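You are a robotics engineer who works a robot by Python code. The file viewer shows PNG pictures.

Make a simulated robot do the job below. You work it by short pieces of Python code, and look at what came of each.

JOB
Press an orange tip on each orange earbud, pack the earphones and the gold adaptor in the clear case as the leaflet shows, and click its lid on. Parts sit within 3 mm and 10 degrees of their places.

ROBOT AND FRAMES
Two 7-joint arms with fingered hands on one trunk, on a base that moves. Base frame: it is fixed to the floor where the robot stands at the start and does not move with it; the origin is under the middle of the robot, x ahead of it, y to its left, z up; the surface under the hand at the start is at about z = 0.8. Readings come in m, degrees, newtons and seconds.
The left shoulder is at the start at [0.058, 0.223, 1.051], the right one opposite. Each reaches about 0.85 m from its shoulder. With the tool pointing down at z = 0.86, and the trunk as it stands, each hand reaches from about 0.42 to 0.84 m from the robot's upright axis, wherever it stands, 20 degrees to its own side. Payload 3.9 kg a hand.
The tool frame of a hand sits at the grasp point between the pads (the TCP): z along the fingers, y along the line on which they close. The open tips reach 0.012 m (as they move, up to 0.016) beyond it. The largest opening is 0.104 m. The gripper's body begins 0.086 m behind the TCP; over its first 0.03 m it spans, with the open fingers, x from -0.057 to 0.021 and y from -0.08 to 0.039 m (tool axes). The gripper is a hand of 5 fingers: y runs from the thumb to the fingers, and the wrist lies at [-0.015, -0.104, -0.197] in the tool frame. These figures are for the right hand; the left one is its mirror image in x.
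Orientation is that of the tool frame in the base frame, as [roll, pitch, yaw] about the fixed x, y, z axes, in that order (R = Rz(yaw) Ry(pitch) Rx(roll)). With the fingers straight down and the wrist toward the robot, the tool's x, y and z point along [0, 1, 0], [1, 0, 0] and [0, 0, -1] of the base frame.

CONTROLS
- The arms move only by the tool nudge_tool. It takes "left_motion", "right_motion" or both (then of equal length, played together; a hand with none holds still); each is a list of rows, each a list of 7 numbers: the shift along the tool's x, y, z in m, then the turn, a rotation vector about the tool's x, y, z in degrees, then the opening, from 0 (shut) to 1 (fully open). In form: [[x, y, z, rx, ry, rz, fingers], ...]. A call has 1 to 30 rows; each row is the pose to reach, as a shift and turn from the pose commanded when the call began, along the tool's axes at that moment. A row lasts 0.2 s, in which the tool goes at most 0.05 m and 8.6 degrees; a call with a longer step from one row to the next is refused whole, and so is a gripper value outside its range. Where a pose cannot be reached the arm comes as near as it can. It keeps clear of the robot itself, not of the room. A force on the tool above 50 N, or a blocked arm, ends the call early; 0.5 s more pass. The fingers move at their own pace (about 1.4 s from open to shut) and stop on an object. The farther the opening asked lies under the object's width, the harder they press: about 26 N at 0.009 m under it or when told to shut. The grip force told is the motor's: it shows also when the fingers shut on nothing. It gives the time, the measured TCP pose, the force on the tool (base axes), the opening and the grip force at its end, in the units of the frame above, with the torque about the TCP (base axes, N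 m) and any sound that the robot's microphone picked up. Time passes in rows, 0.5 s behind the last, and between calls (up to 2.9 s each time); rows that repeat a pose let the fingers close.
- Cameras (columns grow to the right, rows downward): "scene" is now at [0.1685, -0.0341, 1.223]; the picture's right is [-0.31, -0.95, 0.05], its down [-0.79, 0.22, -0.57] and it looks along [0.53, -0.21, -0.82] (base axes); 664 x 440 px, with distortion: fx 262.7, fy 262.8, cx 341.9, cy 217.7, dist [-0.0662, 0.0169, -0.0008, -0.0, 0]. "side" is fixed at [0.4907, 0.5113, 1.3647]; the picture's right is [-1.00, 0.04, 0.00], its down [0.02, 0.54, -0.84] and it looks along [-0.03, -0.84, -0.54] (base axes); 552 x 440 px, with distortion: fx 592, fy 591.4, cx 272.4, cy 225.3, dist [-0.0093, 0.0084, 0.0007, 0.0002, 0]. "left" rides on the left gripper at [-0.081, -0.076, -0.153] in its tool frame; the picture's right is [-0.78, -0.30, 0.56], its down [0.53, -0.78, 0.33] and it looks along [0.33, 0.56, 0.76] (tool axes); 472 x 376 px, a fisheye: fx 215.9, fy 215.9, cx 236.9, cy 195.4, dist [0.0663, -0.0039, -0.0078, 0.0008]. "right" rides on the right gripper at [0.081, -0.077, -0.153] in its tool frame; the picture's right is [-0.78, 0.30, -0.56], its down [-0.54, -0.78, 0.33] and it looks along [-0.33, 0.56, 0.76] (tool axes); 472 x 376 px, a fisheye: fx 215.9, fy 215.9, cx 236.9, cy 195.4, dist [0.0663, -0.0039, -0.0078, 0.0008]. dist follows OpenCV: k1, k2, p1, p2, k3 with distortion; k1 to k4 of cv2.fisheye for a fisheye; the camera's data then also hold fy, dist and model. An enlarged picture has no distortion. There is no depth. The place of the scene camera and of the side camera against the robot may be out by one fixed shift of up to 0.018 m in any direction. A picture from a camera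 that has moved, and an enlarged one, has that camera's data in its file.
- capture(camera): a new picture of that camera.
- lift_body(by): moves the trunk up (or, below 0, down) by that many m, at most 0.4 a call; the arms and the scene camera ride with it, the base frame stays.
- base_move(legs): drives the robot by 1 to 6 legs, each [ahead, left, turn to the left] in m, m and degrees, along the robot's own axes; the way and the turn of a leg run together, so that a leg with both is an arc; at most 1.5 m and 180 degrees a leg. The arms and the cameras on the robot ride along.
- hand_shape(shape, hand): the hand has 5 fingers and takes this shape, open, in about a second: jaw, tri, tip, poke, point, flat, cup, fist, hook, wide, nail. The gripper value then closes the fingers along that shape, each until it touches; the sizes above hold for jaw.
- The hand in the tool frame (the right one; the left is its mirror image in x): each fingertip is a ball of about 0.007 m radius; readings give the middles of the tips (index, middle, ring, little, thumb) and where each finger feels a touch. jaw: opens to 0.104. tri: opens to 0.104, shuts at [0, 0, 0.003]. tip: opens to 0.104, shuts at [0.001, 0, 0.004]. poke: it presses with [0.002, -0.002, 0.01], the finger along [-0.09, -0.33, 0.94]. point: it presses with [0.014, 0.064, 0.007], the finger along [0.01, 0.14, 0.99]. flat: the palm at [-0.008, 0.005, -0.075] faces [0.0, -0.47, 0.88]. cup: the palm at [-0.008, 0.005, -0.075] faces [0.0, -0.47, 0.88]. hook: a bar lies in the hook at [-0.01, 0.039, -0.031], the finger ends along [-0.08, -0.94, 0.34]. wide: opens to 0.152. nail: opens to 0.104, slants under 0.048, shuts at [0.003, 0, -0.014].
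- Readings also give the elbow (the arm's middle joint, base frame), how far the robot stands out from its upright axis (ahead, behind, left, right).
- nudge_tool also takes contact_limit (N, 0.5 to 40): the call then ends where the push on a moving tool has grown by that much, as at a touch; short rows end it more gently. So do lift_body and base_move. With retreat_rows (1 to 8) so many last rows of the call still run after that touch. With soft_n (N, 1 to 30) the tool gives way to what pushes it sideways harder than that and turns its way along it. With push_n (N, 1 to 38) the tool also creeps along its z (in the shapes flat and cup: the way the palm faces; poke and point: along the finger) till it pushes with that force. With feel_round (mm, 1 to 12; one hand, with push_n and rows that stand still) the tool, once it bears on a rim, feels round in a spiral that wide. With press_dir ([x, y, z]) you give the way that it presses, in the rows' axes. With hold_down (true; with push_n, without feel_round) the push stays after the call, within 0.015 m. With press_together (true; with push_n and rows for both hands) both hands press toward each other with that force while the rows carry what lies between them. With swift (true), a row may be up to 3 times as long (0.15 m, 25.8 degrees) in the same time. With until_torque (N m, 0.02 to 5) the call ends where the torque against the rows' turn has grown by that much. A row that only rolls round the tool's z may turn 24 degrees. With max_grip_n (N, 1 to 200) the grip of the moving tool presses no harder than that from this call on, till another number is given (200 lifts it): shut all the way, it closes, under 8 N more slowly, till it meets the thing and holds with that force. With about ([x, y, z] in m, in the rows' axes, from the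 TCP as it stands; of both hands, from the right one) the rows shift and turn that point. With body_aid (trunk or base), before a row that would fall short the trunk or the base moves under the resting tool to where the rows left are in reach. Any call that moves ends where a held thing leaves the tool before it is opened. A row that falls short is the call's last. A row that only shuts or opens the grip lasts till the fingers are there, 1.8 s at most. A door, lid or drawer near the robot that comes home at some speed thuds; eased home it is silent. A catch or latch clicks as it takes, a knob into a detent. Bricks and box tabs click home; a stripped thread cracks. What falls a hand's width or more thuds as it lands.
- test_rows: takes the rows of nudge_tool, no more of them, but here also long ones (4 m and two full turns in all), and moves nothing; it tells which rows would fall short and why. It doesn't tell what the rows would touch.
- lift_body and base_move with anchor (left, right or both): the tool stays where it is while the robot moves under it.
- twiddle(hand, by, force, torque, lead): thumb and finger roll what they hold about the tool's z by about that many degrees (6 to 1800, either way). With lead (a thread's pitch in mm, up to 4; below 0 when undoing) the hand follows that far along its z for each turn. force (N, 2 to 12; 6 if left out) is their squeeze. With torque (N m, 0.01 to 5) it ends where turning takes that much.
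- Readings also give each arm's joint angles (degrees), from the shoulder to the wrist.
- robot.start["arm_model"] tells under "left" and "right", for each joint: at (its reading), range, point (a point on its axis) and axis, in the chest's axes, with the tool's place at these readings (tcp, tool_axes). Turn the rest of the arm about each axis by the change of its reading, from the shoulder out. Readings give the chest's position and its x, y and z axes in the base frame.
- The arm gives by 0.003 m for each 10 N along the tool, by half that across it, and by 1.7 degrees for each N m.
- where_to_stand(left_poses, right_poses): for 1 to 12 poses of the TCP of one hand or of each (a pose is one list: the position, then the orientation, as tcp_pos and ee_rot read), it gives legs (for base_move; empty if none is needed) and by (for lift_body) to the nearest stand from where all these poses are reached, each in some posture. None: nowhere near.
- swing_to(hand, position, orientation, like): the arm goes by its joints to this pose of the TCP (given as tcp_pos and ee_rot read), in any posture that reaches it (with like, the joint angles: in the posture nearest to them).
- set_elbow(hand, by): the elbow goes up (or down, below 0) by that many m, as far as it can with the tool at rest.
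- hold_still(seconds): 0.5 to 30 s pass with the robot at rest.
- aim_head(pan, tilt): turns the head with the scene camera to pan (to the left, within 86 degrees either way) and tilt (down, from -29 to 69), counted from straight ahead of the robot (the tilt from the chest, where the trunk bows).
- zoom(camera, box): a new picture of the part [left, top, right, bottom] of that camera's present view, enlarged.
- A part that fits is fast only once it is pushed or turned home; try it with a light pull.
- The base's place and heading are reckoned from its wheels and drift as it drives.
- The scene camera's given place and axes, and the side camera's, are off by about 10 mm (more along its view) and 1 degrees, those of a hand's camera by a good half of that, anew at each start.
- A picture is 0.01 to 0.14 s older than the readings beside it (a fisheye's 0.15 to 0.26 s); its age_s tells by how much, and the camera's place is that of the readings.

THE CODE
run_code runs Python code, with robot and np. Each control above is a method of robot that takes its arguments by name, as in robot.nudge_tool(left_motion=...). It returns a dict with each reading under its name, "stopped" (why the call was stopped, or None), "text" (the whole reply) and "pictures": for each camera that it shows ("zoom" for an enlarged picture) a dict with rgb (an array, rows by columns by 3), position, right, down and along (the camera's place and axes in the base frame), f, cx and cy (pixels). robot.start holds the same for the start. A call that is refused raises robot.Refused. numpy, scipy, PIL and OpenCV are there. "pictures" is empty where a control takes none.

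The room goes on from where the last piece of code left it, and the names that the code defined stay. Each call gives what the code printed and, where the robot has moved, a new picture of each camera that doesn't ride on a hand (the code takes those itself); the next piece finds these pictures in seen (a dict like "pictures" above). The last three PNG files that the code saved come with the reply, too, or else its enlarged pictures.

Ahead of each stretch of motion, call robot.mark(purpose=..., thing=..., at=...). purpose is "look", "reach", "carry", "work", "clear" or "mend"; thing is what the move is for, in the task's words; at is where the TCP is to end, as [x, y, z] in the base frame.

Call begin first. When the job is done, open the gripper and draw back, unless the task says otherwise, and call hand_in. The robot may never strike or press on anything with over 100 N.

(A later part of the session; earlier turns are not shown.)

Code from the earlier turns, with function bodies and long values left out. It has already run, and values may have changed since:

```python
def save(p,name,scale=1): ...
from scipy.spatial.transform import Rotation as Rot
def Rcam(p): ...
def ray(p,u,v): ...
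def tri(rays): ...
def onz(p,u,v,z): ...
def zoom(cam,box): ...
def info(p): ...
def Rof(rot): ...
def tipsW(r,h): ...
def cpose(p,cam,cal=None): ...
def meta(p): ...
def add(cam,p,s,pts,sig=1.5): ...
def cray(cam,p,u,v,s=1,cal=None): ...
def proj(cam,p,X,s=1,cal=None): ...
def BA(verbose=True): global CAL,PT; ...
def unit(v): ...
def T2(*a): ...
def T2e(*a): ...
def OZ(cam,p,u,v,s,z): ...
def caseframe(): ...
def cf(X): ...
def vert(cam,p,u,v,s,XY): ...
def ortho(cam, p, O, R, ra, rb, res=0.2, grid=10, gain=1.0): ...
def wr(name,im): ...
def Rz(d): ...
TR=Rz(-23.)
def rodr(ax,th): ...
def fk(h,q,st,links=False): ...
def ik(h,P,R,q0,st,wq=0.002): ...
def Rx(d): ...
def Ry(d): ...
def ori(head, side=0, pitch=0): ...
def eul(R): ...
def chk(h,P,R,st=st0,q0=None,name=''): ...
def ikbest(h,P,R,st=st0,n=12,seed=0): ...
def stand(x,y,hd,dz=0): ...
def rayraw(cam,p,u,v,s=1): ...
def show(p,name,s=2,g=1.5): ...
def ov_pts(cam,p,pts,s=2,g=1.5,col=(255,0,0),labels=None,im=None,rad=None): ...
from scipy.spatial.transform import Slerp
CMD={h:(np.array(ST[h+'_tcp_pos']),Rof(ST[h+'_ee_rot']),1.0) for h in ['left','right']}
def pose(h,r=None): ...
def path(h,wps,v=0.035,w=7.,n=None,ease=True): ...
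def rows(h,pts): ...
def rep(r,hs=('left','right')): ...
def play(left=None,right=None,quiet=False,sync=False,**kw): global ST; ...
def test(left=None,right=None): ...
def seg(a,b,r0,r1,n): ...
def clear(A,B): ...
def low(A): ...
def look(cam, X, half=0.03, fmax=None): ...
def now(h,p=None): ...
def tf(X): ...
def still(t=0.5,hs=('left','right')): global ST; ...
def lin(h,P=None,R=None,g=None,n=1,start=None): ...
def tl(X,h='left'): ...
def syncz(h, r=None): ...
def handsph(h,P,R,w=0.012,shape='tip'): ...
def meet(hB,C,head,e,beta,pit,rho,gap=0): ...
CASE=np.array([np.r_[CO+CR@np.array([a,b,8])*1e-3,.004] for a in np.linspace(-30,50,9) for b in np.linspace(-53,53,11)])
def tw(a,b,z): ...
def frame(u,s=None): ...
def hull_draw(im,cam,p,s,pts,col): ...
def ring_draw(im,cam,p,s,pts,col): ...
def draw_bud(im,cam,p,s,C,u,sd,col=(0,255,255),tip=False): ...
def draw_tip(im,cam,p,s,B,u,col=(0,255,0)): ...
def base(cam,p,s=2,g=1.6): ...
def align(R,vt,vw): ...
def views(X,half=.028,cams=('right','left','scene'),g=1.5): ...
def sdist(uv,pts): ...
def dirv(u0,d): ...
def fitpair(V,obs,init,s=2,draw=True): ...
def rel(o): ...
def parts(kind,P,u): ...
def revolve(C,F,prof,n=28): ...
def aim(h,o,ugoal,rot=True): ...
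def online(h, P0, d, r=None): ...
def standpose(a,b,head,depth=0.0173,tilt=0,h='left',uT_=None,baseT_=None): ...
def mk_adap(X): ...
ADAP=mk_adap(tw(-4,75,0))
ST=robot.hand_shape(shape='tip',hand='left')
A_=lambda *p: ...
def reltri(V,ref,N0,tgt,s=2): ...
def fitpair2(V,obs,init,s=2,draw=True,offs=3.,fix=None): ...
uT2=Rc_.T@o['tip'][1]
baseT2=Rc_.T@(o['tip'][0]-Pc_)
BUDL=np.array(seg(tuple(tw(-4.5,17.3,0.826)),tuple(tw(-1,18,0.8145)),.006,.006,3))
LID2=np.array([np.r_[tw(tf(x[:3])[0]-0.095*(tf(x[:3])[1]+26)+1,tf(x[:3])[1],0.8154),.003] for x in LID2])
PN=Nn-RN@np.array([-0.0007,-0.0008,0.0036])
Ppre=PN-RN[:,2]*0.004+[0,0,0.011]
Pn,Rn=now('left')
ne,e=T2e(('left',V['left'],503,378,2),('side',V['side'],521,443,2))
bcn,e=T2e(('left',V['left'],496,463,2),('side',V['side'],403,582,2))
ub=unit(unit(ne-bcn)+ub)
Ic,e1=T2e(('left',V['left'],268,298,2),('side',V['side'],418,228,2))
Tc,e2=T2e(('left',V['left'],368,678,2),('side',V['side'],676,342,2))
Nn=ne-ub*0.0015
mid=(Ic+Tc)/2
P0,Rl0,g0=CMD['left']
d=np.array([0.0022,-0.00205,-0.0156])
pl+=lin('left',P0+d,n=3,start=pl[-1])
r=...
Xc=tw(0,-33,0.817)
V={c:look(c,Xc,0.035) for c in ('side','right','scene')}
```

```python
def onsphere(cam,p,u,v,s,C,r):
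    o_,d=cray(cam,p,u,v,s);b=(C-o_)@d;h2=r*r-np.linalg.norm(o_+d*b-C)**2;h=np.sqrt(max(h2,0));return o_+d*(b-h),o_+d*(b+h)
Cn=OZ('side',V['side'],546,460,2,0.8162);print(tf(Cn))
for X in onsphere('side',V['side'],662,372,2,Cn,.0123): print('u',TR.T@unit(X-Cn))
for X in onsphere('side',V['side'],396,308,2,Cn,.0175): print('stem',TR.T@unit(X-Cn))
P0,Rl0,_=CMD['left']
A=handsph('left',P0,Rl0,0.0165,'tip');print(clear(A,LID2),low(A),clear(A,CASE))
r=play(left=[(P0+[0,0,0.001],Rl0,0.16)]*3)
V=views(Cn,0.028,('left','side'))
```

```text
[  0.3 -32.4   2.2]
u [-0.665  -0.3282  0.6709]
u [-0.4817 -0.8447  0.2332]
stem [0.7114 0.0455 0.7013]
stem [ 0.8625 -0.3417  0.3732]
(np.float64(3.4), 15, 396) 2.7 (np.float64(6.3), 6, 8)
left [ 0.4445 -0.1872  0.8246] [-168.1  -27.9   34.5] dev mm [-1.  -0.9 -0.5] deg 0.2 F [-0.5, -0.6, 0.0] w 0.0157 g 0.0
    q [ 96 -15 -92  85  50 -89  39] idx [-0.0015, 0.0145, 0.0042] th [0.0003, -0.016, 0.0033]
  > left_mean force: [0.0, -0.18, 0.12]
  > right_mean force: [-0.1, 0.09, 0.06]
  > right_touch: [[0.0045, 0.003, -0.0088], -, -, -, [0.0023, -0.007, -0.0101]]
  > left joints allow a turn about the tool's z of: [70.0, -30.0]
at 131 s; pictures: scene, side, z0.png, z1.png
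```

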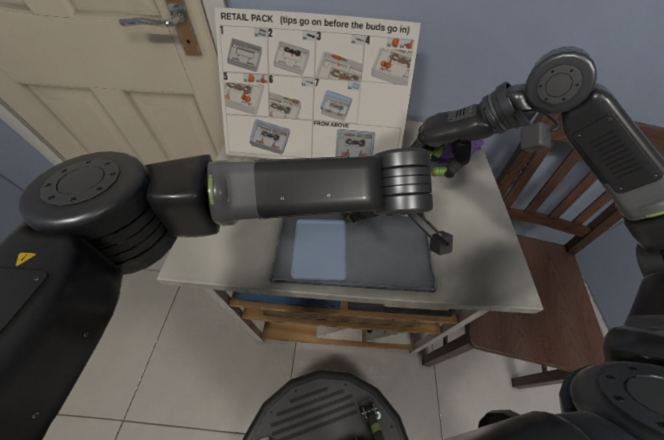

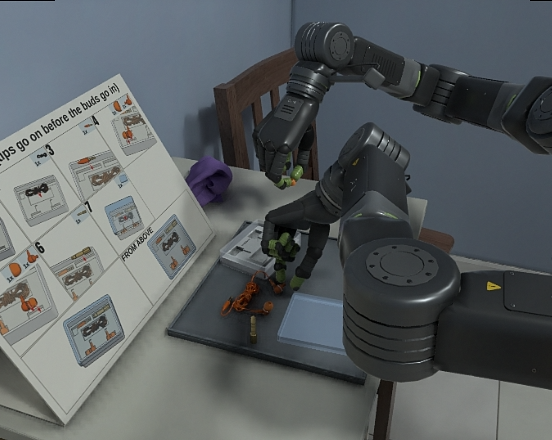

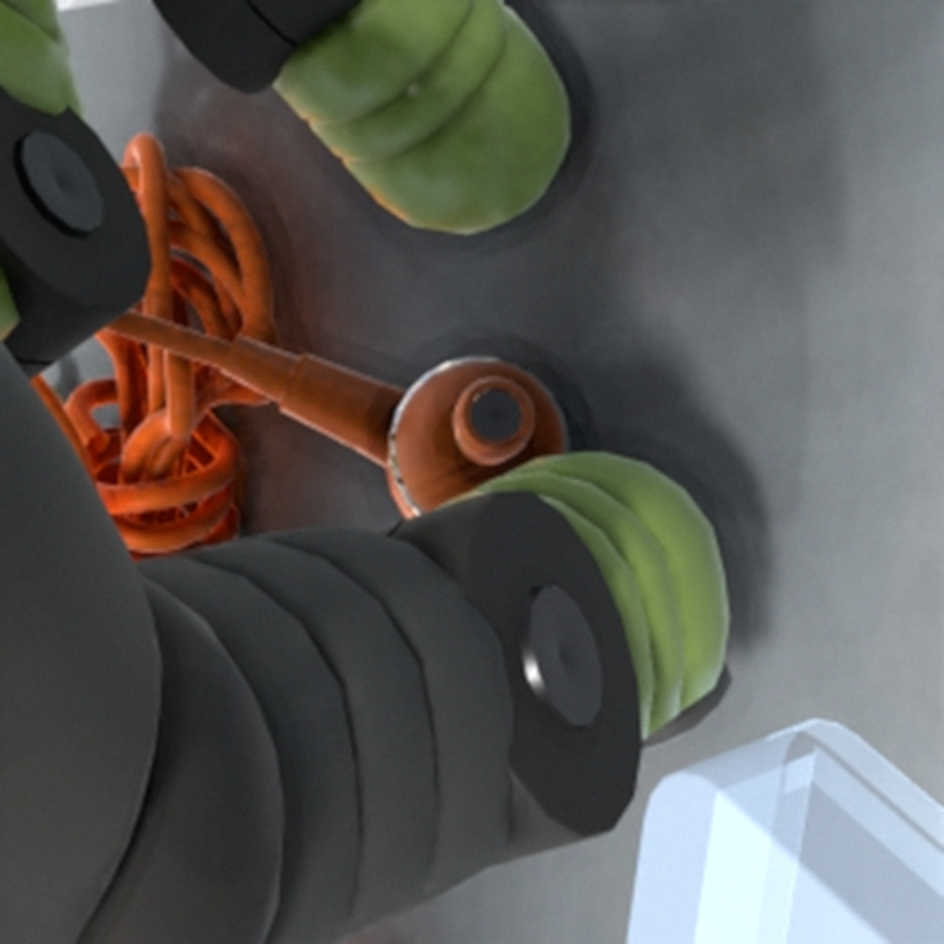

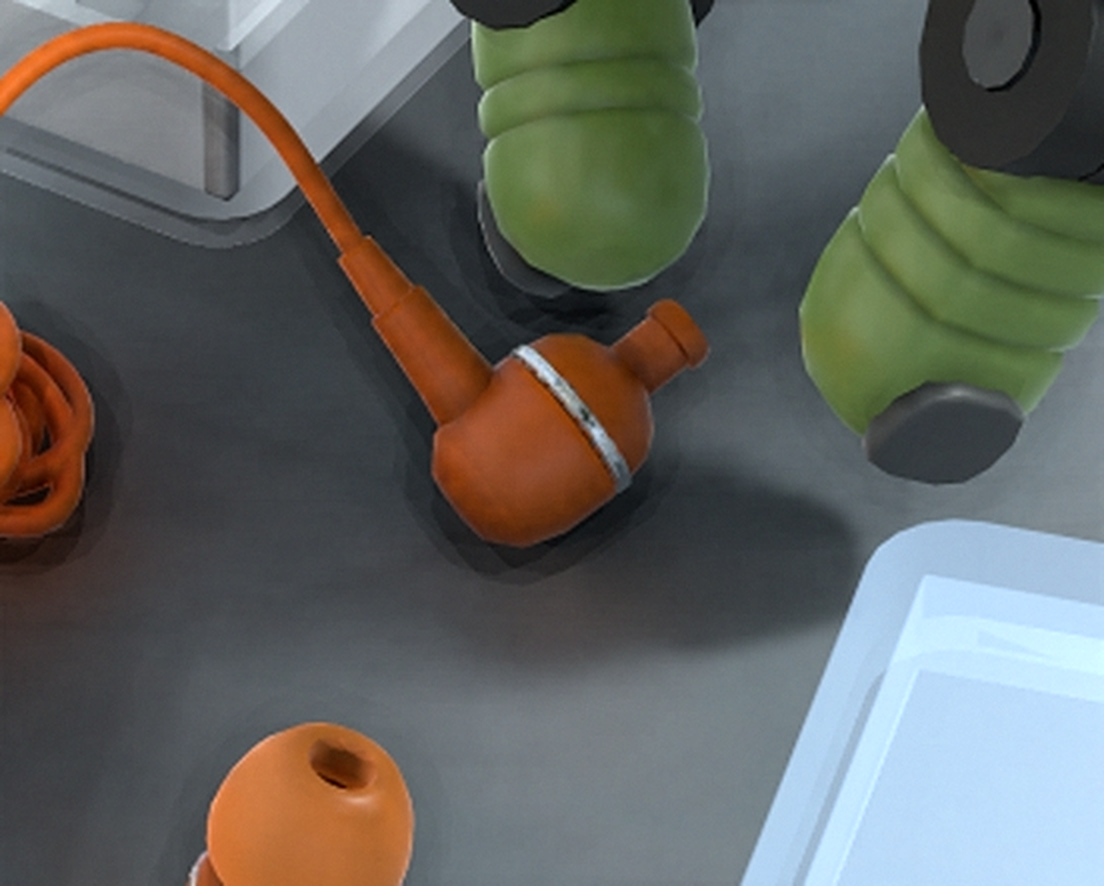

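```python
ne,e=T2e(('left',V['left'],494,414,2),('side',V['side'],690,322,2));print(tf(ne),e)
Cb,e=T2e(('left',V['left'],477,448,2),('side',V['side'],543,440,2));print(tf(Cb),e,np.linalg.norm(ne-Cb))
se,e=T2e(('left',V['left'],232,357,2),('side',V['side'],356,247,2));print(tf(se),e)
ub=unit(ne-Cb);sb=unit((se-Cb)-ub*((se-Cb)@ub));print('u',TR.T@ub,'s',TR.T@sb,(se-Cb)@ub,(se-Cb)@sb)
hz=unit(np.array([ub[0],ub[1],0]));pv=np.cross([0,0,1.],hz);headN=np.degrees(np.arctan2(pv[1],pv[0]));print('heading',headN,'stem vs p',np.degrees(np.arccos(sb@pv)))
Pn,Rn=now('left');ft=np.array(ST['left_fingertips'])
print('balls',tf(Pn+Rn@ft[0]),tf(Pn+Rn@ft[4]),'now-cmd',(Pn-CMD['left'][0])*1e3)
STEM=np.array(seg(tuple(Cb-ub*.002+sb*.006),tuple(Cb-ub*.002+sb*.032),.0022,.001,10))
for side,pit,uo in ((28,0,1.5),(28,-6,1.5),(20,-6,1.5),(28,-6,2.5),(10,-6,2)):
    R=ori(headN,side,pit);M=Cb+ub*uo*1e-3;M[2]=max(M[2],0.8175)
    P=M-R@np.array([-0.0007,-0.0007,0.0036])
    for w in (0.0165,0.009):
        A=handsph('left',P,R,w,'tip');print(side,pit,uo,w,'stem',clear(A,STEM),'lid',clear(A,LID2)[0],'low',low(A),'case',clear(A,CASE)[0])
```

```text
[ -6.2 -41.4   7. ] [0.03 0.03]
[  0.5 -32.8   2. ] [0.01 0.01] 0.012006530090602863
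[ 13.5 -34.   12.5] [0.33 0.33]
u [-0.5582 -0.7145  0.4218] s [ 0.715  -0.1563  0.6815] -0.0019509026722686936 0.016661859038151827
heading -60.999702491578326 stem vs p 48.72792893562262
balls [  5.7 -54.3   3.8] [-20.2 -39.8  10.9] now-cmd [ 1.6353 -0.8302 -0.3429]
28 0 1.5 0.0165 stem (np.float64(2.2), 0, 2) lid 4.6 low 2.3 case 8.1
28 0 1.5 0.009 stem (np.float64(-0.6), 0, 1) lid 6.9 low 2.3 case 11.3
28 -6 1.5 0.0165 stem (np.float64(2.4), 0, 1) lid 5.5 low 0.9 case 5.0
28 -6 1.5 0.009 stem (np.float64(-0.5), 0, 1) lid 7.6 low 1.2 case 7.6
20 -6 1.5 0.0165 stem (np.float64(2.5), 0, 1) lid 6.2 low 0.6 case 4.9
20 -6 1.5 0.009 stem (np.float64(-0.3), 0, 0) lid 8.5 low 1.0 case 7.5
28 -6 2.5 0.0165 stem (np.float64(2.7), 0, 1) lid 5.0 low 0.9 case 5.4
28 -6 2.5 0.009 stem (np.float64(-0.0), 0, 0) lid 7.1 low 1.2 case 7.9
10 -6 2 0.0165 stem (np.float64(3.0), 0, 1) lid 6.4 low 0.4 case 3.8
10 -6 2 0.009 stem (np.float64(0.0), 0, 0) lid 9.1 low 0.8 case 6.6
at 131 s; pictures: none, as the robot has not moved
```

```python
RN=ori(headN,32,-3)
M=Cb+ub*.0015;M[2]=0.8178
PN=M-RN@np.array([-0.0007,-0.0007,0.0036])
offL=(Pn+pose('left')[0])/2-CMD['left'][0];print('cmd offset',offL*1e3)
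q=chk('left',PN,RN,ST)
Cend=tw(-9,-39,0.8156);cBt=RN.T@(Cb-PN)
for ang in (25,50,65,70,76):
    dR=Rot.from_rotvec(-pv*np.radians(ang)).as_matrix();R=dR@RN;P=Cend-R@cBt
    A=handsph('left',P,R,0.0165,'tip');print(ang,(TR.T@dR@ub).round(2),'low',low(A),low(A[31:]),'budL',clear(A,BUDL)[0],'lid',clear(A,LID2)[0],'case',clear(A,CASE)[0],'adap',clear(A,ADAP)[0])
pl=path('left',[(PN-offL,RN,0.16)],n=4)
r=play(left=pl,contact_limit=3,quiet=True);print(r['stopped'])
if not r['stopped']:
    r=play(left=[(PN-offL,RN,0.0)]*3,max_grip_n=4)
V=views(Cb,0.025,('left','side'))
```

```text
cmd offset [ 0.3085 -0.8595 -0.4079]
          left   [ 95  -8 -94  95  39 -81  37] err 0.0mm 0.0deg margin 15 elbow [0.38 0.16 1.02]
25 [-0.4  -0.51  0.77] low 1.5 31.8 budL 35.6 lid -2.2 case 11.9 adap 80.4
50 [-0.16 -0.2   0.97] low 1.3 24.3 budL 26.7 lid -1.3 case 7.8 adap 62.4
65 [-0. -0.  1.] low 1.0 10.7 budL 17.9 lid -0.8 case 4.8 adap 43.0
70 [0.05 0.07 1.  ] low 0.9 5.6 budL 14.6 lid -0.7 case 4.1 adap 37.1
76 [0.12 0.15 0.98] low -0.6 -0.6 budL 10.6 lid -0.6 case 3.5 adap 30.0
None
left [ 0.4576 -0.1779  0.8216] [-177.1  -32.2   28.8] dev mm [-0.1 -1.5  0. ] deg 0.3 F [-0.4, -1.5, 1.9] w 0.0035 g 4.0
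    q [ 93  -8 -93  96  38 -82  36] idx [-0.0012, 0.0116, 0.005] th [0.0001, -0.0114, 0.0034]
  > left_mean force: [0.19, -0.84, 2.98]
  > left_touch: [[-0.0015, 0.0095, 0.0067], -, -, -, [-0.0001, -0.0047, 0.0033]]
  > right_mean force: [0.09, -0.26, -0.1]
  > right_touch: [[0.0035, 0.0027, -0.0095], -, -, -, [0.0033, -0.0069, -0.0108]]
  > left joints allow a turn about the tool's z of: [90.0, -60.0]
at 133 s; pictures: scene, side, z0.png, z1.png
```

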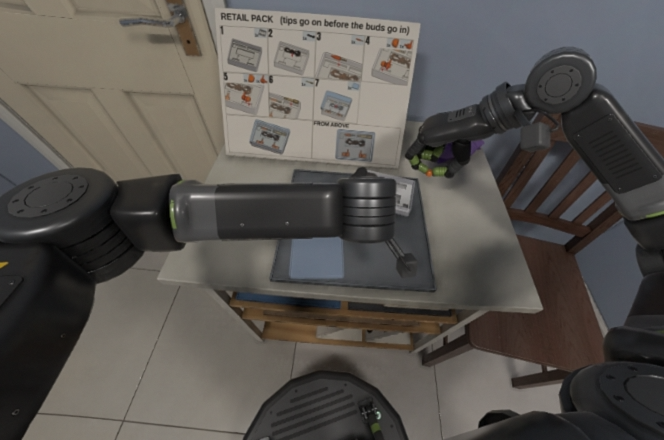

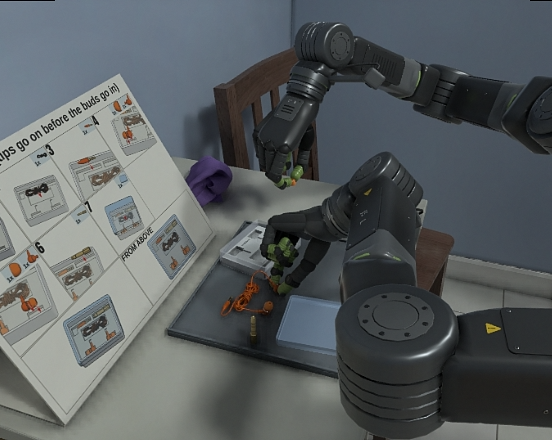

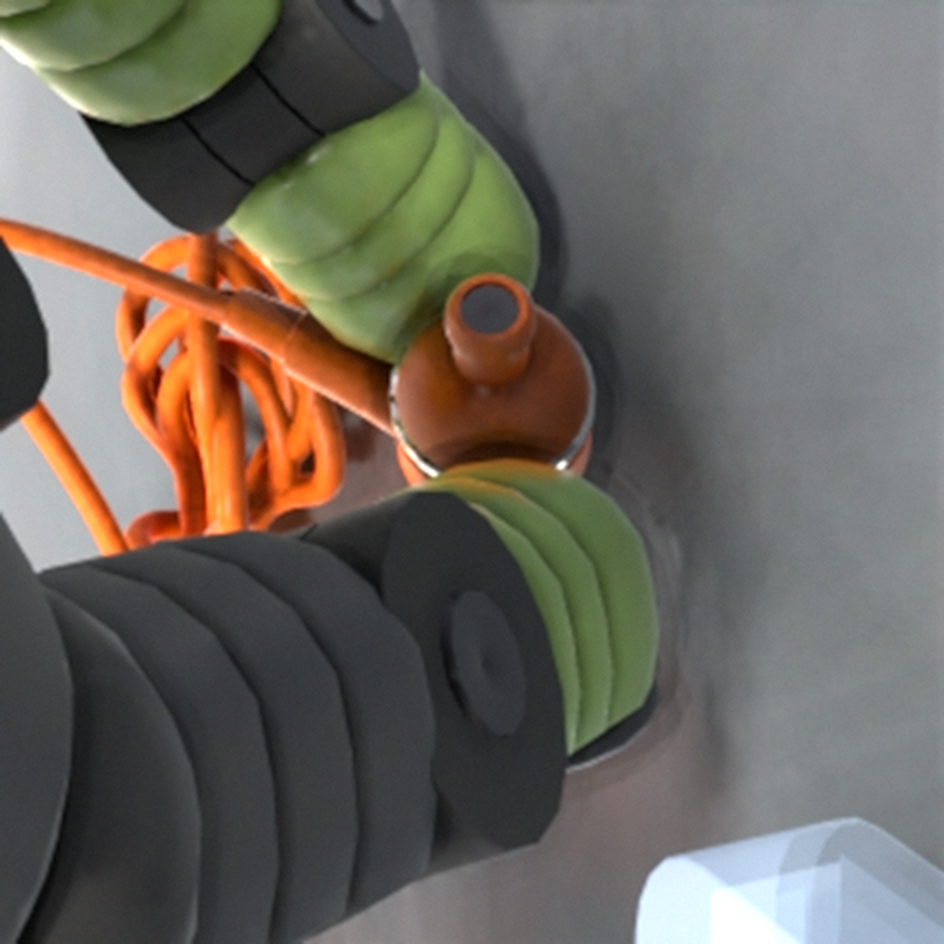

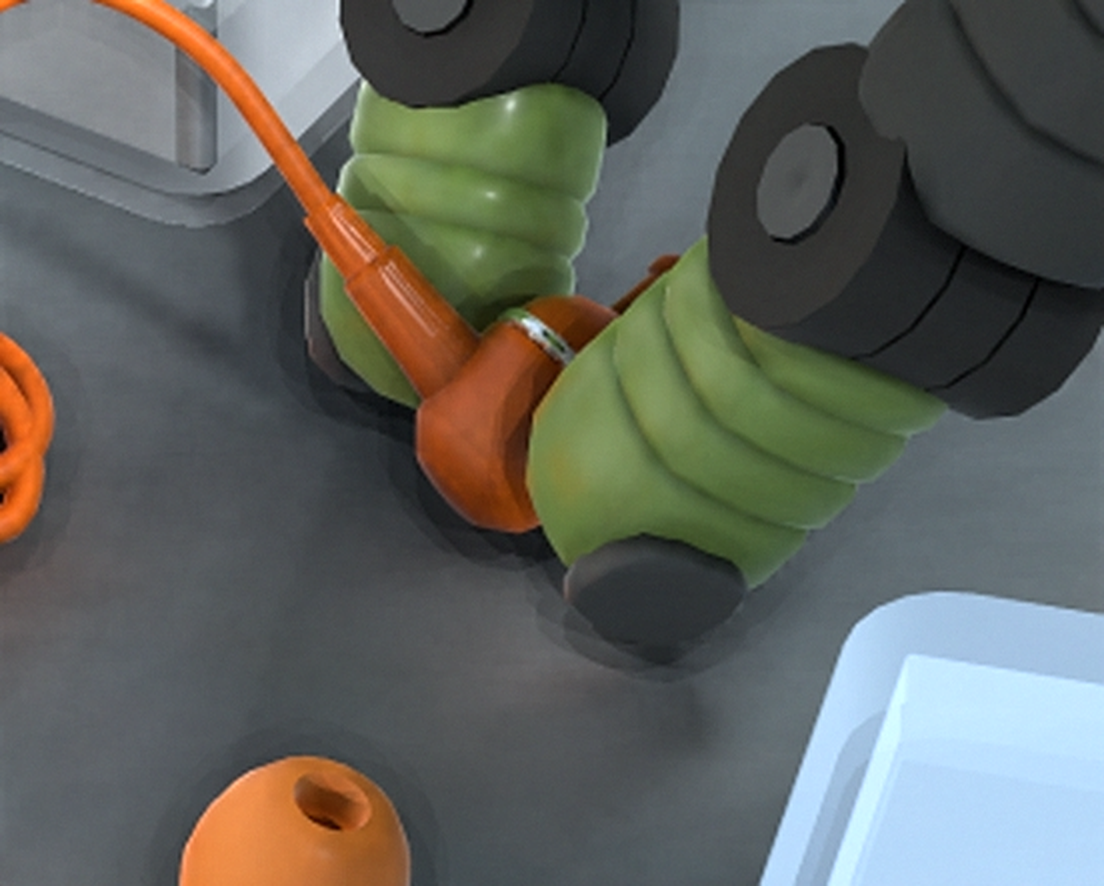

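```python
obs={('bud','left'):{'end':A_(490,307),'lip':A_((445,310),(534,308),(490,273)),'body':A_((390,400),(596,400),(400,465),(590,465),(420,335),(560,325)),'ring':A_((400,432),(430,470),(585,432),(562,463))},
('bud','side'):{'lip':A_((665,255),(650,268)),'noz':A_((615,307),(640,283)),'body':A_((560,296),(600,305),(530,305),(418,410),(417,450),(450,505),(490,528),(520,532)),'ring':A_((515,318),(545,337),(565,358))}}
o=fitpair2(V,obs,{'bud':(Cb+[0,0,.0005],ub)});Cb,ub=o['bud'];print(tf(Cb),TR.T@ub)
P0,Rl0,_=CMD['left'];offL=np.array([0.0003,-0.0009,0.0005])
cBt=Rl0.T@(Cb-P0-offL);uBt=Rl0.T@ub;print(cBt,uBt)
def upr(lean):
    ug=unit(np.array([0,0,1.])+np.tan(np.radians(lean))*(TR@unit(np.array([.85,.53,0]))));return align(Rl0,uBt,ug)
for a,b in ((0,-30),(-2,-33),(-4,-35),(-3,-38),(-5,-40),(-8,-46)):
    R=upr(3);P=tw(a,b,0.816)-R@cBt;A=handsph('left',P,R,0.0155,'tip')
    Pq,Rq=standpose(a,b,55,0.0141,0,'right',uT2,baseT2);B=handsph('right',Pq,Rq,0.005,'nail')
    print(a,b,'low',low(A),low(A[31:]),'budL',clear(A,BUDL)[0],'lid',clear(A,LID2)[0],'case',clear(A,CASE)[0],'adap',clear(A,ADAP)[0],'| R budL',clear(B,BUDL)[0],'case',clear(B,CASE)[0])
```

```text
rms 1.02 offsets [[1.5, -1.8], [-0.8, -0.9]] scale % [-3.2  0. ]
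[  1.1 -33.    2.1] [-0.4964 -0.7883  0.3635]
[-0.0008  0.0001  0.0066] [-0.5933  0.0522 -0.8033]
0 -30 low 1.8 6.8 budL 5.5 lid 7.8 case 11.6 adap 26.2 | R budL 12.8 case 18.3
-2 -33 low 1.8 6.8 budL 7.5 lid 5.7 case 9.9 adap 27.9 | R budL 14.2 case 16.4
-4 -35 low 1.8 6.8 budL 9.3 lid 3.4 case 9.0 adap 28.0 | R budL 15.2 case 15.6
-3 -38 low 1.8 6.8 budL 11.0 lid 4.3 case 6.1 adap 28.7 | R budL 17.4 case 13.5
-5 -40 low 1.8 6.8 budL 12.9 lid 2.0 case 5.7 adap 27.7 | R budL 18.4 case 13.1
-8 -46 low 1.8 6.8 budL 17.4 lid -0.4 case 4.7 adap 26.9 | R budL 22.4 case 12.0
at 133 s; pictures: none, as the robot has not moved
```

```python
def budpose(Cw,R): return Cw-R@cBt-offL
Rov=upr(13);Rf=upr(3);Ce=tw(-2,-35,0.8156)
Rh=Slerp([0,1],Rot.from_matrix([Rl0,Rov]))([0.15,0.6]).as_matrix()
pl=path('left',[(budpose(Cb+[0,0,.004],Rh[0]),Rh[0],0),(budpose(Ce+[0,0,.008],Rh[1]),Rh[1],0),(budpose(Ce+[0,0,.009],Rov),Rov,0)],n=12)
pl+=lin('left',budpose(Ce+[0,0,.003],Rf),Rf,n=2,start=pl[-1])
pl+=lin('left',budpose(Ce,Rf),Rf,n=2,start=pl[-1])
for P,R,g in pl:
    A=handsph('left',P+offL,R,0.009,'tip');print(low(A),clear(A,BUDL)[0],clear(A,LID2)[0],clear(A,CASE)[0],clear(A,ADAP)[0],end=' | ')
test(left=pl)
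```

```text
5.5 30.3 9.7 10.4 89.1 | 7.2 30.1 10.9 10.5 84.9 | 8.1 30.1 11.0 10.8 80.3 | 8.9 30.0 10.9 11.3 75.9 | 9.6 29.6 10.9 11.7 71.3 | 10.1 28.7 10.8 12.0 65.2 | 10.3 27.4 10.6 12.3 59.6 | 10.4 25.5 10.4 12.5 54.7 | 10.5 22.8 10.5 12.7 51.0 | 10.5 19.8 10.6 12.8 42.5 | 10.3 16.7 10.7 12.9 34.4 | 4.2 12.9 10.9 13.1 27.2 | 6.9 12.1 9.4 12.4 29.3 | 4.5 11.4 8.4 11.5 31.3 | 3.0 10.2 8.1 10.9 30.0 | 1.5 9.2 7.8 10.4 28.8 | every row is in reach
left fingertips at the last pose, as now bent (base frame): [[0.462, -0.184, 0.816], [0.491, -0.148, 0.855], [0.505, -0.135, 0.85], [0.515, -0.129, 0.848], [0.453, -0.164, 0.816]]
at 133 s; pictures: scene, side
```

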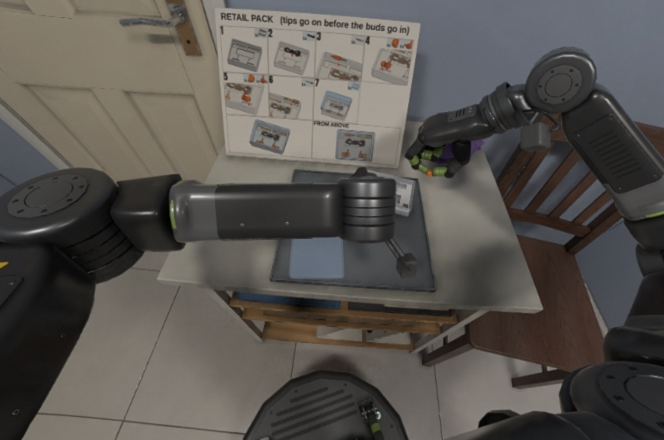

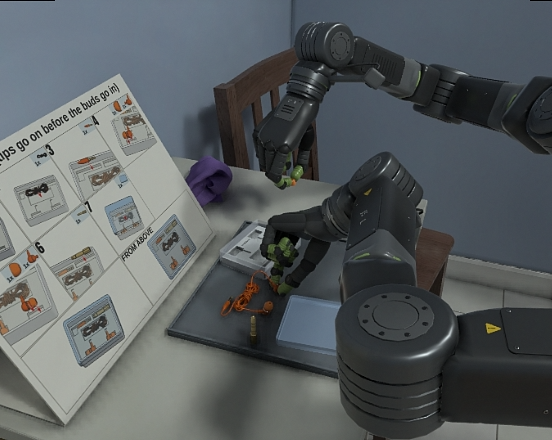

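```python
HANK=np.array([np.r_[tw(40,b,0.8149),.0068] for b in np.arange(-10,11,4.)]+[np.r_[tw(40+da,b,0.8145),.005] for b in (-26,-22,-18,-14,14,18,22,26) for da in (-6,0,6)])
best=[]
for dh in range(-30,50,10):
  for a in range(-12,8,3):
    for b in range(-56,-24,3):
        R=Rz(dh)@upr(2);P=tw(a,b,0.816)-R@cBt;A=handsph('left',P,R,0.0145,'tip')
        sv=R@Rl0.T@sb;send=tw(a,b,0.814)+sv*.017;cl=np.linalg.norm(send-tw(40,0,0.821))
        c=[clear(A,X)[0] for X in (HANK,BUDL,LID2,CASE,ADAP)]
        best.append((min(c),dh,a,b,c,round(cl*1e3)))
best.sort(key=lambda x:-x[0])
for x in best[:14]: print(x[0],x[1:4],np.array(x[4]),x[5])
```

```text
1.1 (-30, 6, -29) [ 1.1 10.8 21.5  1.6 47.8] 38
0.9 (-30, 0, -35) [ 0.9 12.2 15.   0.9 49.4] 47
0.9 (-30, 6, -26) [ 0.9  8.4 21.8  4.  45.4] 36
0.7 (40, 6, -56) [ 1.7  0.7 11.8  0.7 21.5] 49
0.6 (-30, 3, -32) [ 0.6 11.3 18.2  1.2 48.7] 42
0.4 (20, -12, -56) [ 0.4  0.7  3.6  9.3 21.9] 60
0.4 (30, -6, -56) [ 3.3  0.4  6.3  7.2 20. ] 56
0.3 (20, -12, -53) [ 0.3  0.3  1.7 10.2 20.1] 58
0.1 (30, -3, -56) [ 0.8  0.1  7.1  4.7 19.9] 54
-0.0 (30, -9, -56) [ 5.9 -0.   5.8  9.6 20.2] 58
-0.1 (-30, 0, -32) [-0.1  9.8 15.2  3.2 47.2] 44
-0.1 (40, 3, -56) [ 3.5 -0.1 10.4  3.1 21.2] 51
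-0.2 (-30, 3, -35) [ 1.  13.5 18.  -0.2 51. ] 45
-0.2 (-30, 3, -29) [-0.2  9.2 18.5  3.  46.2] 40
at 133 s; pictures: none, as the robot has not moved
```

```python
best=[]
for dh in range(-20,40,10):
  for a in range(-14,8,3):
    for b in range(-56,-24,3):
        R=Rz(dh)@upr(2);P=tw(a,b,0.8195)-R@cBt;A=handsph('left',P,R,0.0145,'tip')
        sv=R@Rl0.T@sb;send=tw(a,b,0.814)+sv*.017;cl=np.linalg.norm(send-tw(40,0,0.821))
        c=[clear(A,X)[0] for X in (HANK,BUDL,LID2,CASE,ADAP)]
        best.append((min(c),dh,a,b,c,round(cl*1e3)))
best.sort(key=lambda x:-x[0])
for x in best[:14]: print(x[0],x[1:4],np.array(x[4]),x[5])
for x in best:
    if x[1]==0 and x[0]>0.5: print(x[0],x[1:4],np.array(x[4]),x[5])
```

```text
3.7 (20, -14, -56) [ 4.2  3.7  6.3 12.5 24.3] 62
3.1 (-20, 7, -29) [ 3.1  9.9 20.4  5.1 41.5] 35
3.1 (-20, 7, -26) [ 3.1  7.5 20.6  7.8 39.4] 33
2.5 (-20, 4, -32) [ 2.5 10.5 17.1  4.  42.1] 39
2.5 (-20, 7, -32) [ 3.2 11.8 20.   2.5 43.6] 38
2.5 (30, -2, -56) [ 2.5  3.2  9.8  4.6 22.7] 54
2.4 (-20, 1, -38) [ 2.7 14.2 13.7  2.4 45.3] 46
2.4 (-20, 4, -29) [ 2.4  8.5 17.5  6.4 40. ] 37
2.4 (-20, 4, -26) [ 2.4  6.3 17.7  8.9 37.9] 34
2.3 (-20, 1, -35) [ 2.3 11.8 14.1  3.7 43. ] 43
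2.3 (-20, 1, -32) [ 2.3  9.5 14.2  5.5 40.8] 41
2.3 (-10, 7, -35) [ 2.3 12.1 17.4  2.4 38.9] 38
2.2 (-20, 1, -29) [ 2.2  7.4 14.5  7.6 38.6] 38
2.2 (-20, 1, -26) [ 2.2  5.4 14.8  9.8 36.5] 36
at 133 s; pictures: none, as the robot has not moved
```

```python
Rov=Rz(20)@upr(11);Rf=Rz(20)@upr(2);Ce=tw(-13,-54,0.8192)
Rh=Slerp([0,1],Rot.from_matrix([Rl0,Rov]))([0.15,0.6]).as_matrix()
pl=path('left',[(budpose(Cb+[0,0,.005],Rh[0]),Rh[0],0),(budpose((Ce+Cb)/2+[0,0,.010],Rh[1]),Rh[1],0),(budpose(Ce+[0,0,.009],Rov),Rov,0)],n=12)
pl+=lin('left',budpose(Ce,Rf),Rf,n=3,start=pl[-1])
cs=np.array([[low(A)]+[clear(A,X)[0] for X in (HANK,BUDL,LID2,CASE,ADAP)] for A in [handsph('left',P+offL,R,0.009,'tip') for P,R,g in pl]]);print(cs.min(0),cs.argmin(0))
assert cs.min()>2
robot.mark(purpose='mend',thing='right earbud',at=[float(x) for x in pl[-1][0]])
r=play(left=pl+[pl[-1]]*2)
V=views(Ce+[0,0,.003],0.03,('left','right','scene'))
```

```text
[ 5.1  3.2  0.5  5.5 10.5 14.1] [14 14 11 14  0 11]
Traceback (most recent call last):
  File "code113", line 6, in <module>
    assert cs.min()>2
           ^^^^^^^^^^
AssertionError
at 133 s; pictures: none, as the robot has not moved
```

```python
pl=path('left',[(budpose(Cb+[0,0,.005],Rh[0]),Rh[0],0),(budpose((Ce+Cb)/2+[0,0,.012],Rh[1]),Rh[1],0),(budpose(Ce+[0,0,.014],Rov),Rov,0)],n=12)
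pl+=lin('left',budpose(Ce+[0,0,.005],Rf),Rf,n=2,start=pl[-1]);pl+=lin('left',budpose(Ce,Rf),Rf,n=1,start=pl[-1])
cs=np.array([[low(A)]+[clear(A,X)[0] for X in (HANK,BUDL,LID2,CASE,ADAP)] for A in [handsph('left',P+offL,R,0.009,'tip') for P,R,g in pl]]);print(cs.min(0),cs.argmin(0))
assert cs.min()>2
robot.mark(purpose='mend',thing='right earbud',at=[float(x) for x in pl[-1][0]])
r=play(left=pl+[pl[-1]]*2)
V=views(Ce+[0,0,.003],0.03,('left','right','scene'))
```

```text
[ 5.1  3.2  1.7  5.5 10.5 18.4] [14 14 11 14  0 11]
Traceback (most recent call last):
  File "code114", line 4, in <module>
    assert cs.min()>2
           ^^^^^^^^^^
AssertionError
at 133 s; pictures: none, as the robot has not moved
```

```python
Rov=Rz(14)@upr(10)
pl=path('left',[(budpose(Cb+[0,0,.005],Rh[0]),Rh[0],0),(budpose((Ce+Cb)/2+[0,0,.012],Rh[1]),Rh[1],0),(budpose(Ce+[0,0,.014],Rov),Rov,0)],n=12)
pl+=lin('left',budpose(Ce+[0,0,.005],Rf),Rf,n=2,start=pl[-1]);pl+=lin('left',budpose(Ce,Rf),Rf,n=1,start=pl[-1])
cs=np.array([[low(A)]+[clear(A,X)[0] for X in (HANK,BUDL,LID2,CASE,ADAP)] for A in [handsph('left',P+offL,R,0.009,'tip') for P,R,g in pl]]);print(cs.min(0),cs.argmin(0))
assert cs.min()>2
robot.mark(purpose='mend',thing='right earbud',at=[float(x) for x in pl[-1][0]])
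r=play(left=pl+[pl[-1]]*2)
V=views(Ce+[0,0,.003],0.03,('left','right','scene'))
```

```text
[ 5.1  3.2  3.   5.5 10.5 23. ] [14 14 14 14  0 14]
left [ 0.4414 -0.1829  0.8223] [176.7  38.3  49.3] dev mm [-0.3  1.8 -1.1] deg 0.4 F [-0.1, -0.4, -0.7] w 0.0044 g 3.1
    q [ 67  11 -66  96  62 -55  47] idx [-0.0012, 0.0116, 0.005] th [-0.0002, -0.0118, 0.0026]
  > left_mean force: [-0.02, -0.12, 0.24]
  > left_touch: [[-0.001, 0.0065, 0.005], -, -, -, [-0.0012, -0.0061, 0.0036]]
  > right_mean force: [0.0, 0.03, 0.26]
  > right_touch: [[0.0043, 0.0028, -0.0096], -, -, -, [0.0031, -0.0072, -0.0105]]
  > left joints allow a turn about the tool's z of: [110.0, -130.0]
at 137 s; pictures: scene, side, z0.png, z1.png, z2.png
```

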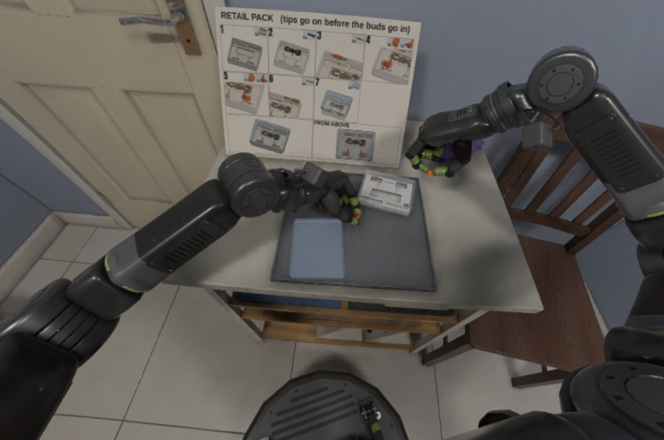

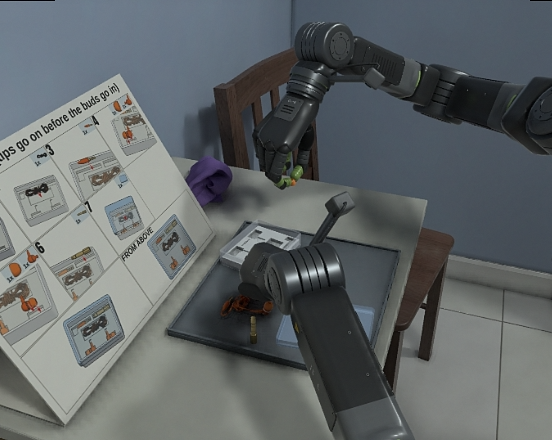

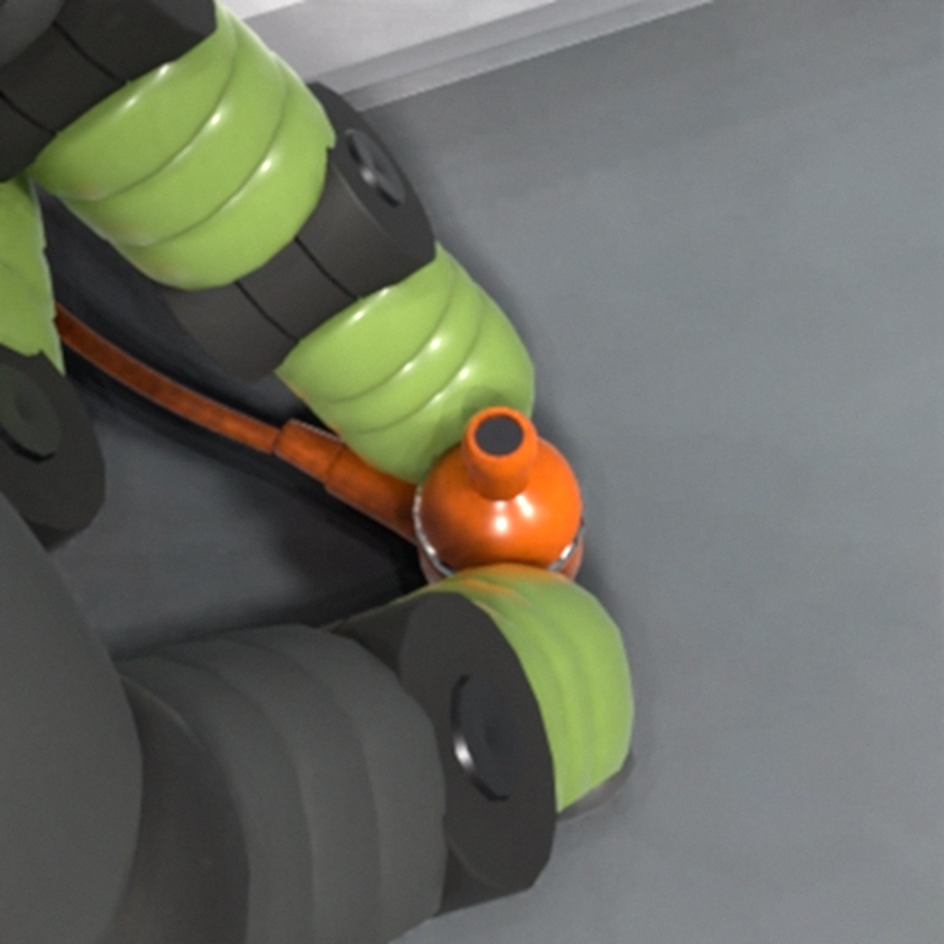

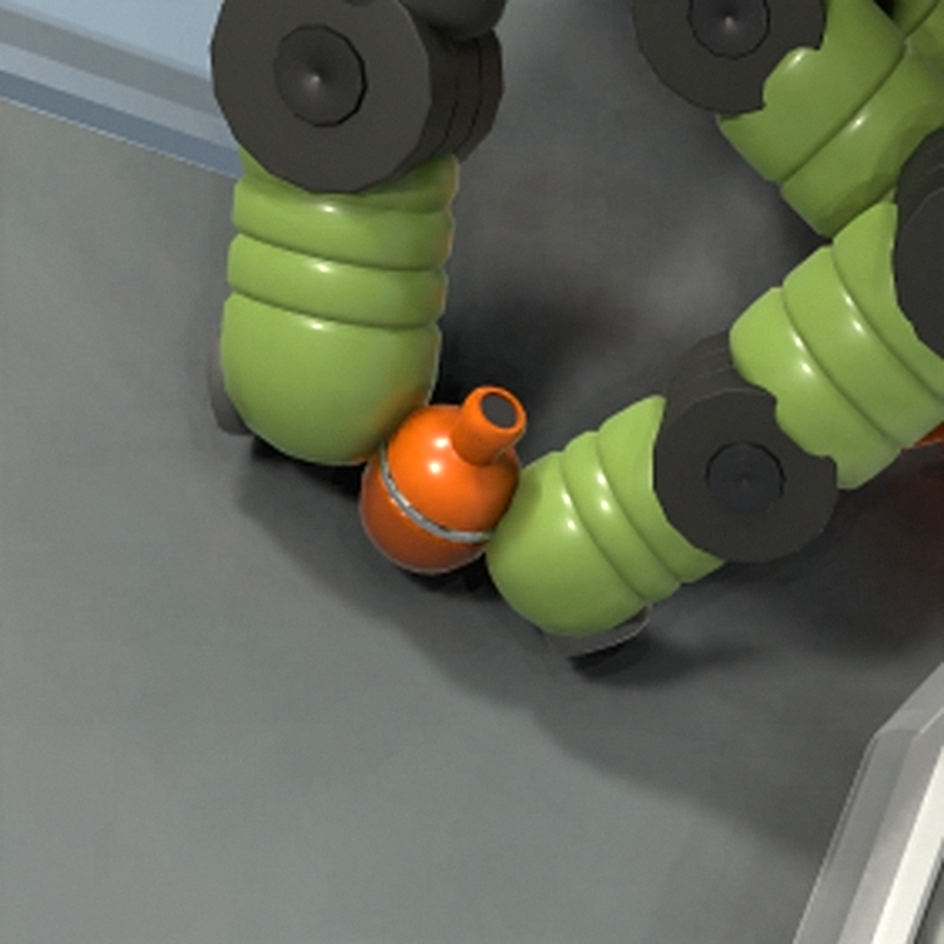

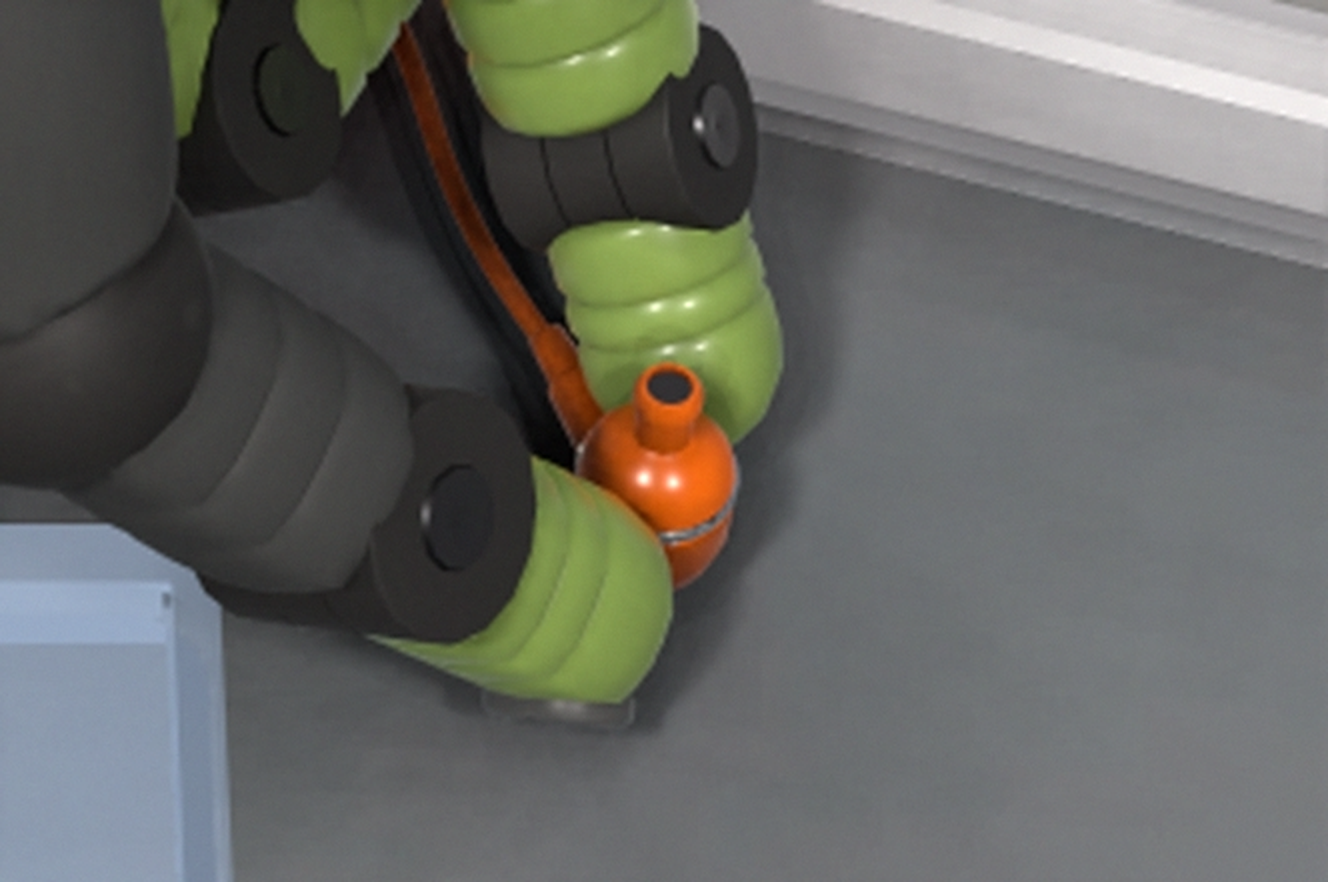

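```python
obs={('bud','left'):{'end':A_(499,435),'lip':A_((461,440),(538,440),(499,407)),'body':A_((414,520),(585,525),(425,475),(565,465),(580,570),(425,570)),'ring':A_((420,535),(445,572),(575,545),(556,567))},
('bud','right'):{'end':A_(498,409),'lip':A_((490,386),(526,420),(463,402)),'body':A_((360,505),(380,552),(430,573),(475,558),(440,405),(520,470)),'ring':A_((385,475),(410,515),(450,535),(480,537))},
('bud','scene'):{'end':A_(670,387),'lip':A_((636,395),(703,395),(668,364)),'body':A_((740,475),(725,545),(685,585),(578,460),(600,420),(720,430)),'ring':A_((670,538),(700,530),(725,512))}}
o=fitpair2(V,obs,{'bud':(Ce,np.array([0,0,1.]))});Cb,ub=o['bud'];print(tf(Cb),TR.T@ub)
print(T2e(*[(c,V[c],*obs[('bud',c)]['end'],2) for c in V]))
```

```text
rms 0.78 offsets [[1.4, 3.0], [-1.8, -0.9], [-0.6, 1.2]] scale % [-3.1  0. ]
[-13.6 -54.2   5. ] [0.032  0.0196 0.9993]
(array([ 0.4373, -0.1881,  0.8308]), array([0.99, 0.5 , 0.54]))
at 137 s; pictures: none, as the robot has not moved
```

```python
P0,Rl0,_=CMD['left']
Pd=P0-[0,0,0.0024]
pl=[(P0-[0,0,.0014],Rl0,0),(Pd,Rl0,0),(Pd,Rl0,0.17),(Pd,Rl0,0.17),(Pd,Rl0,0.17)]
r=play(left=pl)
V=views(Ce+[0,0,.001],0.03,('left','right','scene'))
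```

```text
left [ 0.4403 -0.1847  0.8214] [176.7  38.3  49.3] dev mm [-1.4  0.   0.4] deg 0.4 F [1.3, -1.4, 2.7] w 0.019 g 0.0
    q [ 67  10 -66  96  62 -55  46] idx [-0.0003, 0.0155, 0.0042] th [-0.0012, -0.0179, 0.0032]
  > left_mean force: [1.46, -0.37, 2.1]
  > left_touch: [-, -, -, -, [0.0052, -0.02, 0.0115]]
  > right_mean force: [-0.05, -0.31, -0.31]
  > right_touch: [[0.0035, 0.003, -0.0088], -, -, -, [0.0033, -0.007, -0.0098]]
  > left joints allow a turn about the tool's z of: [110.0, -130.0]
at 139 s; pictures: scene, side, z0.png, z1.png, z2.png
```

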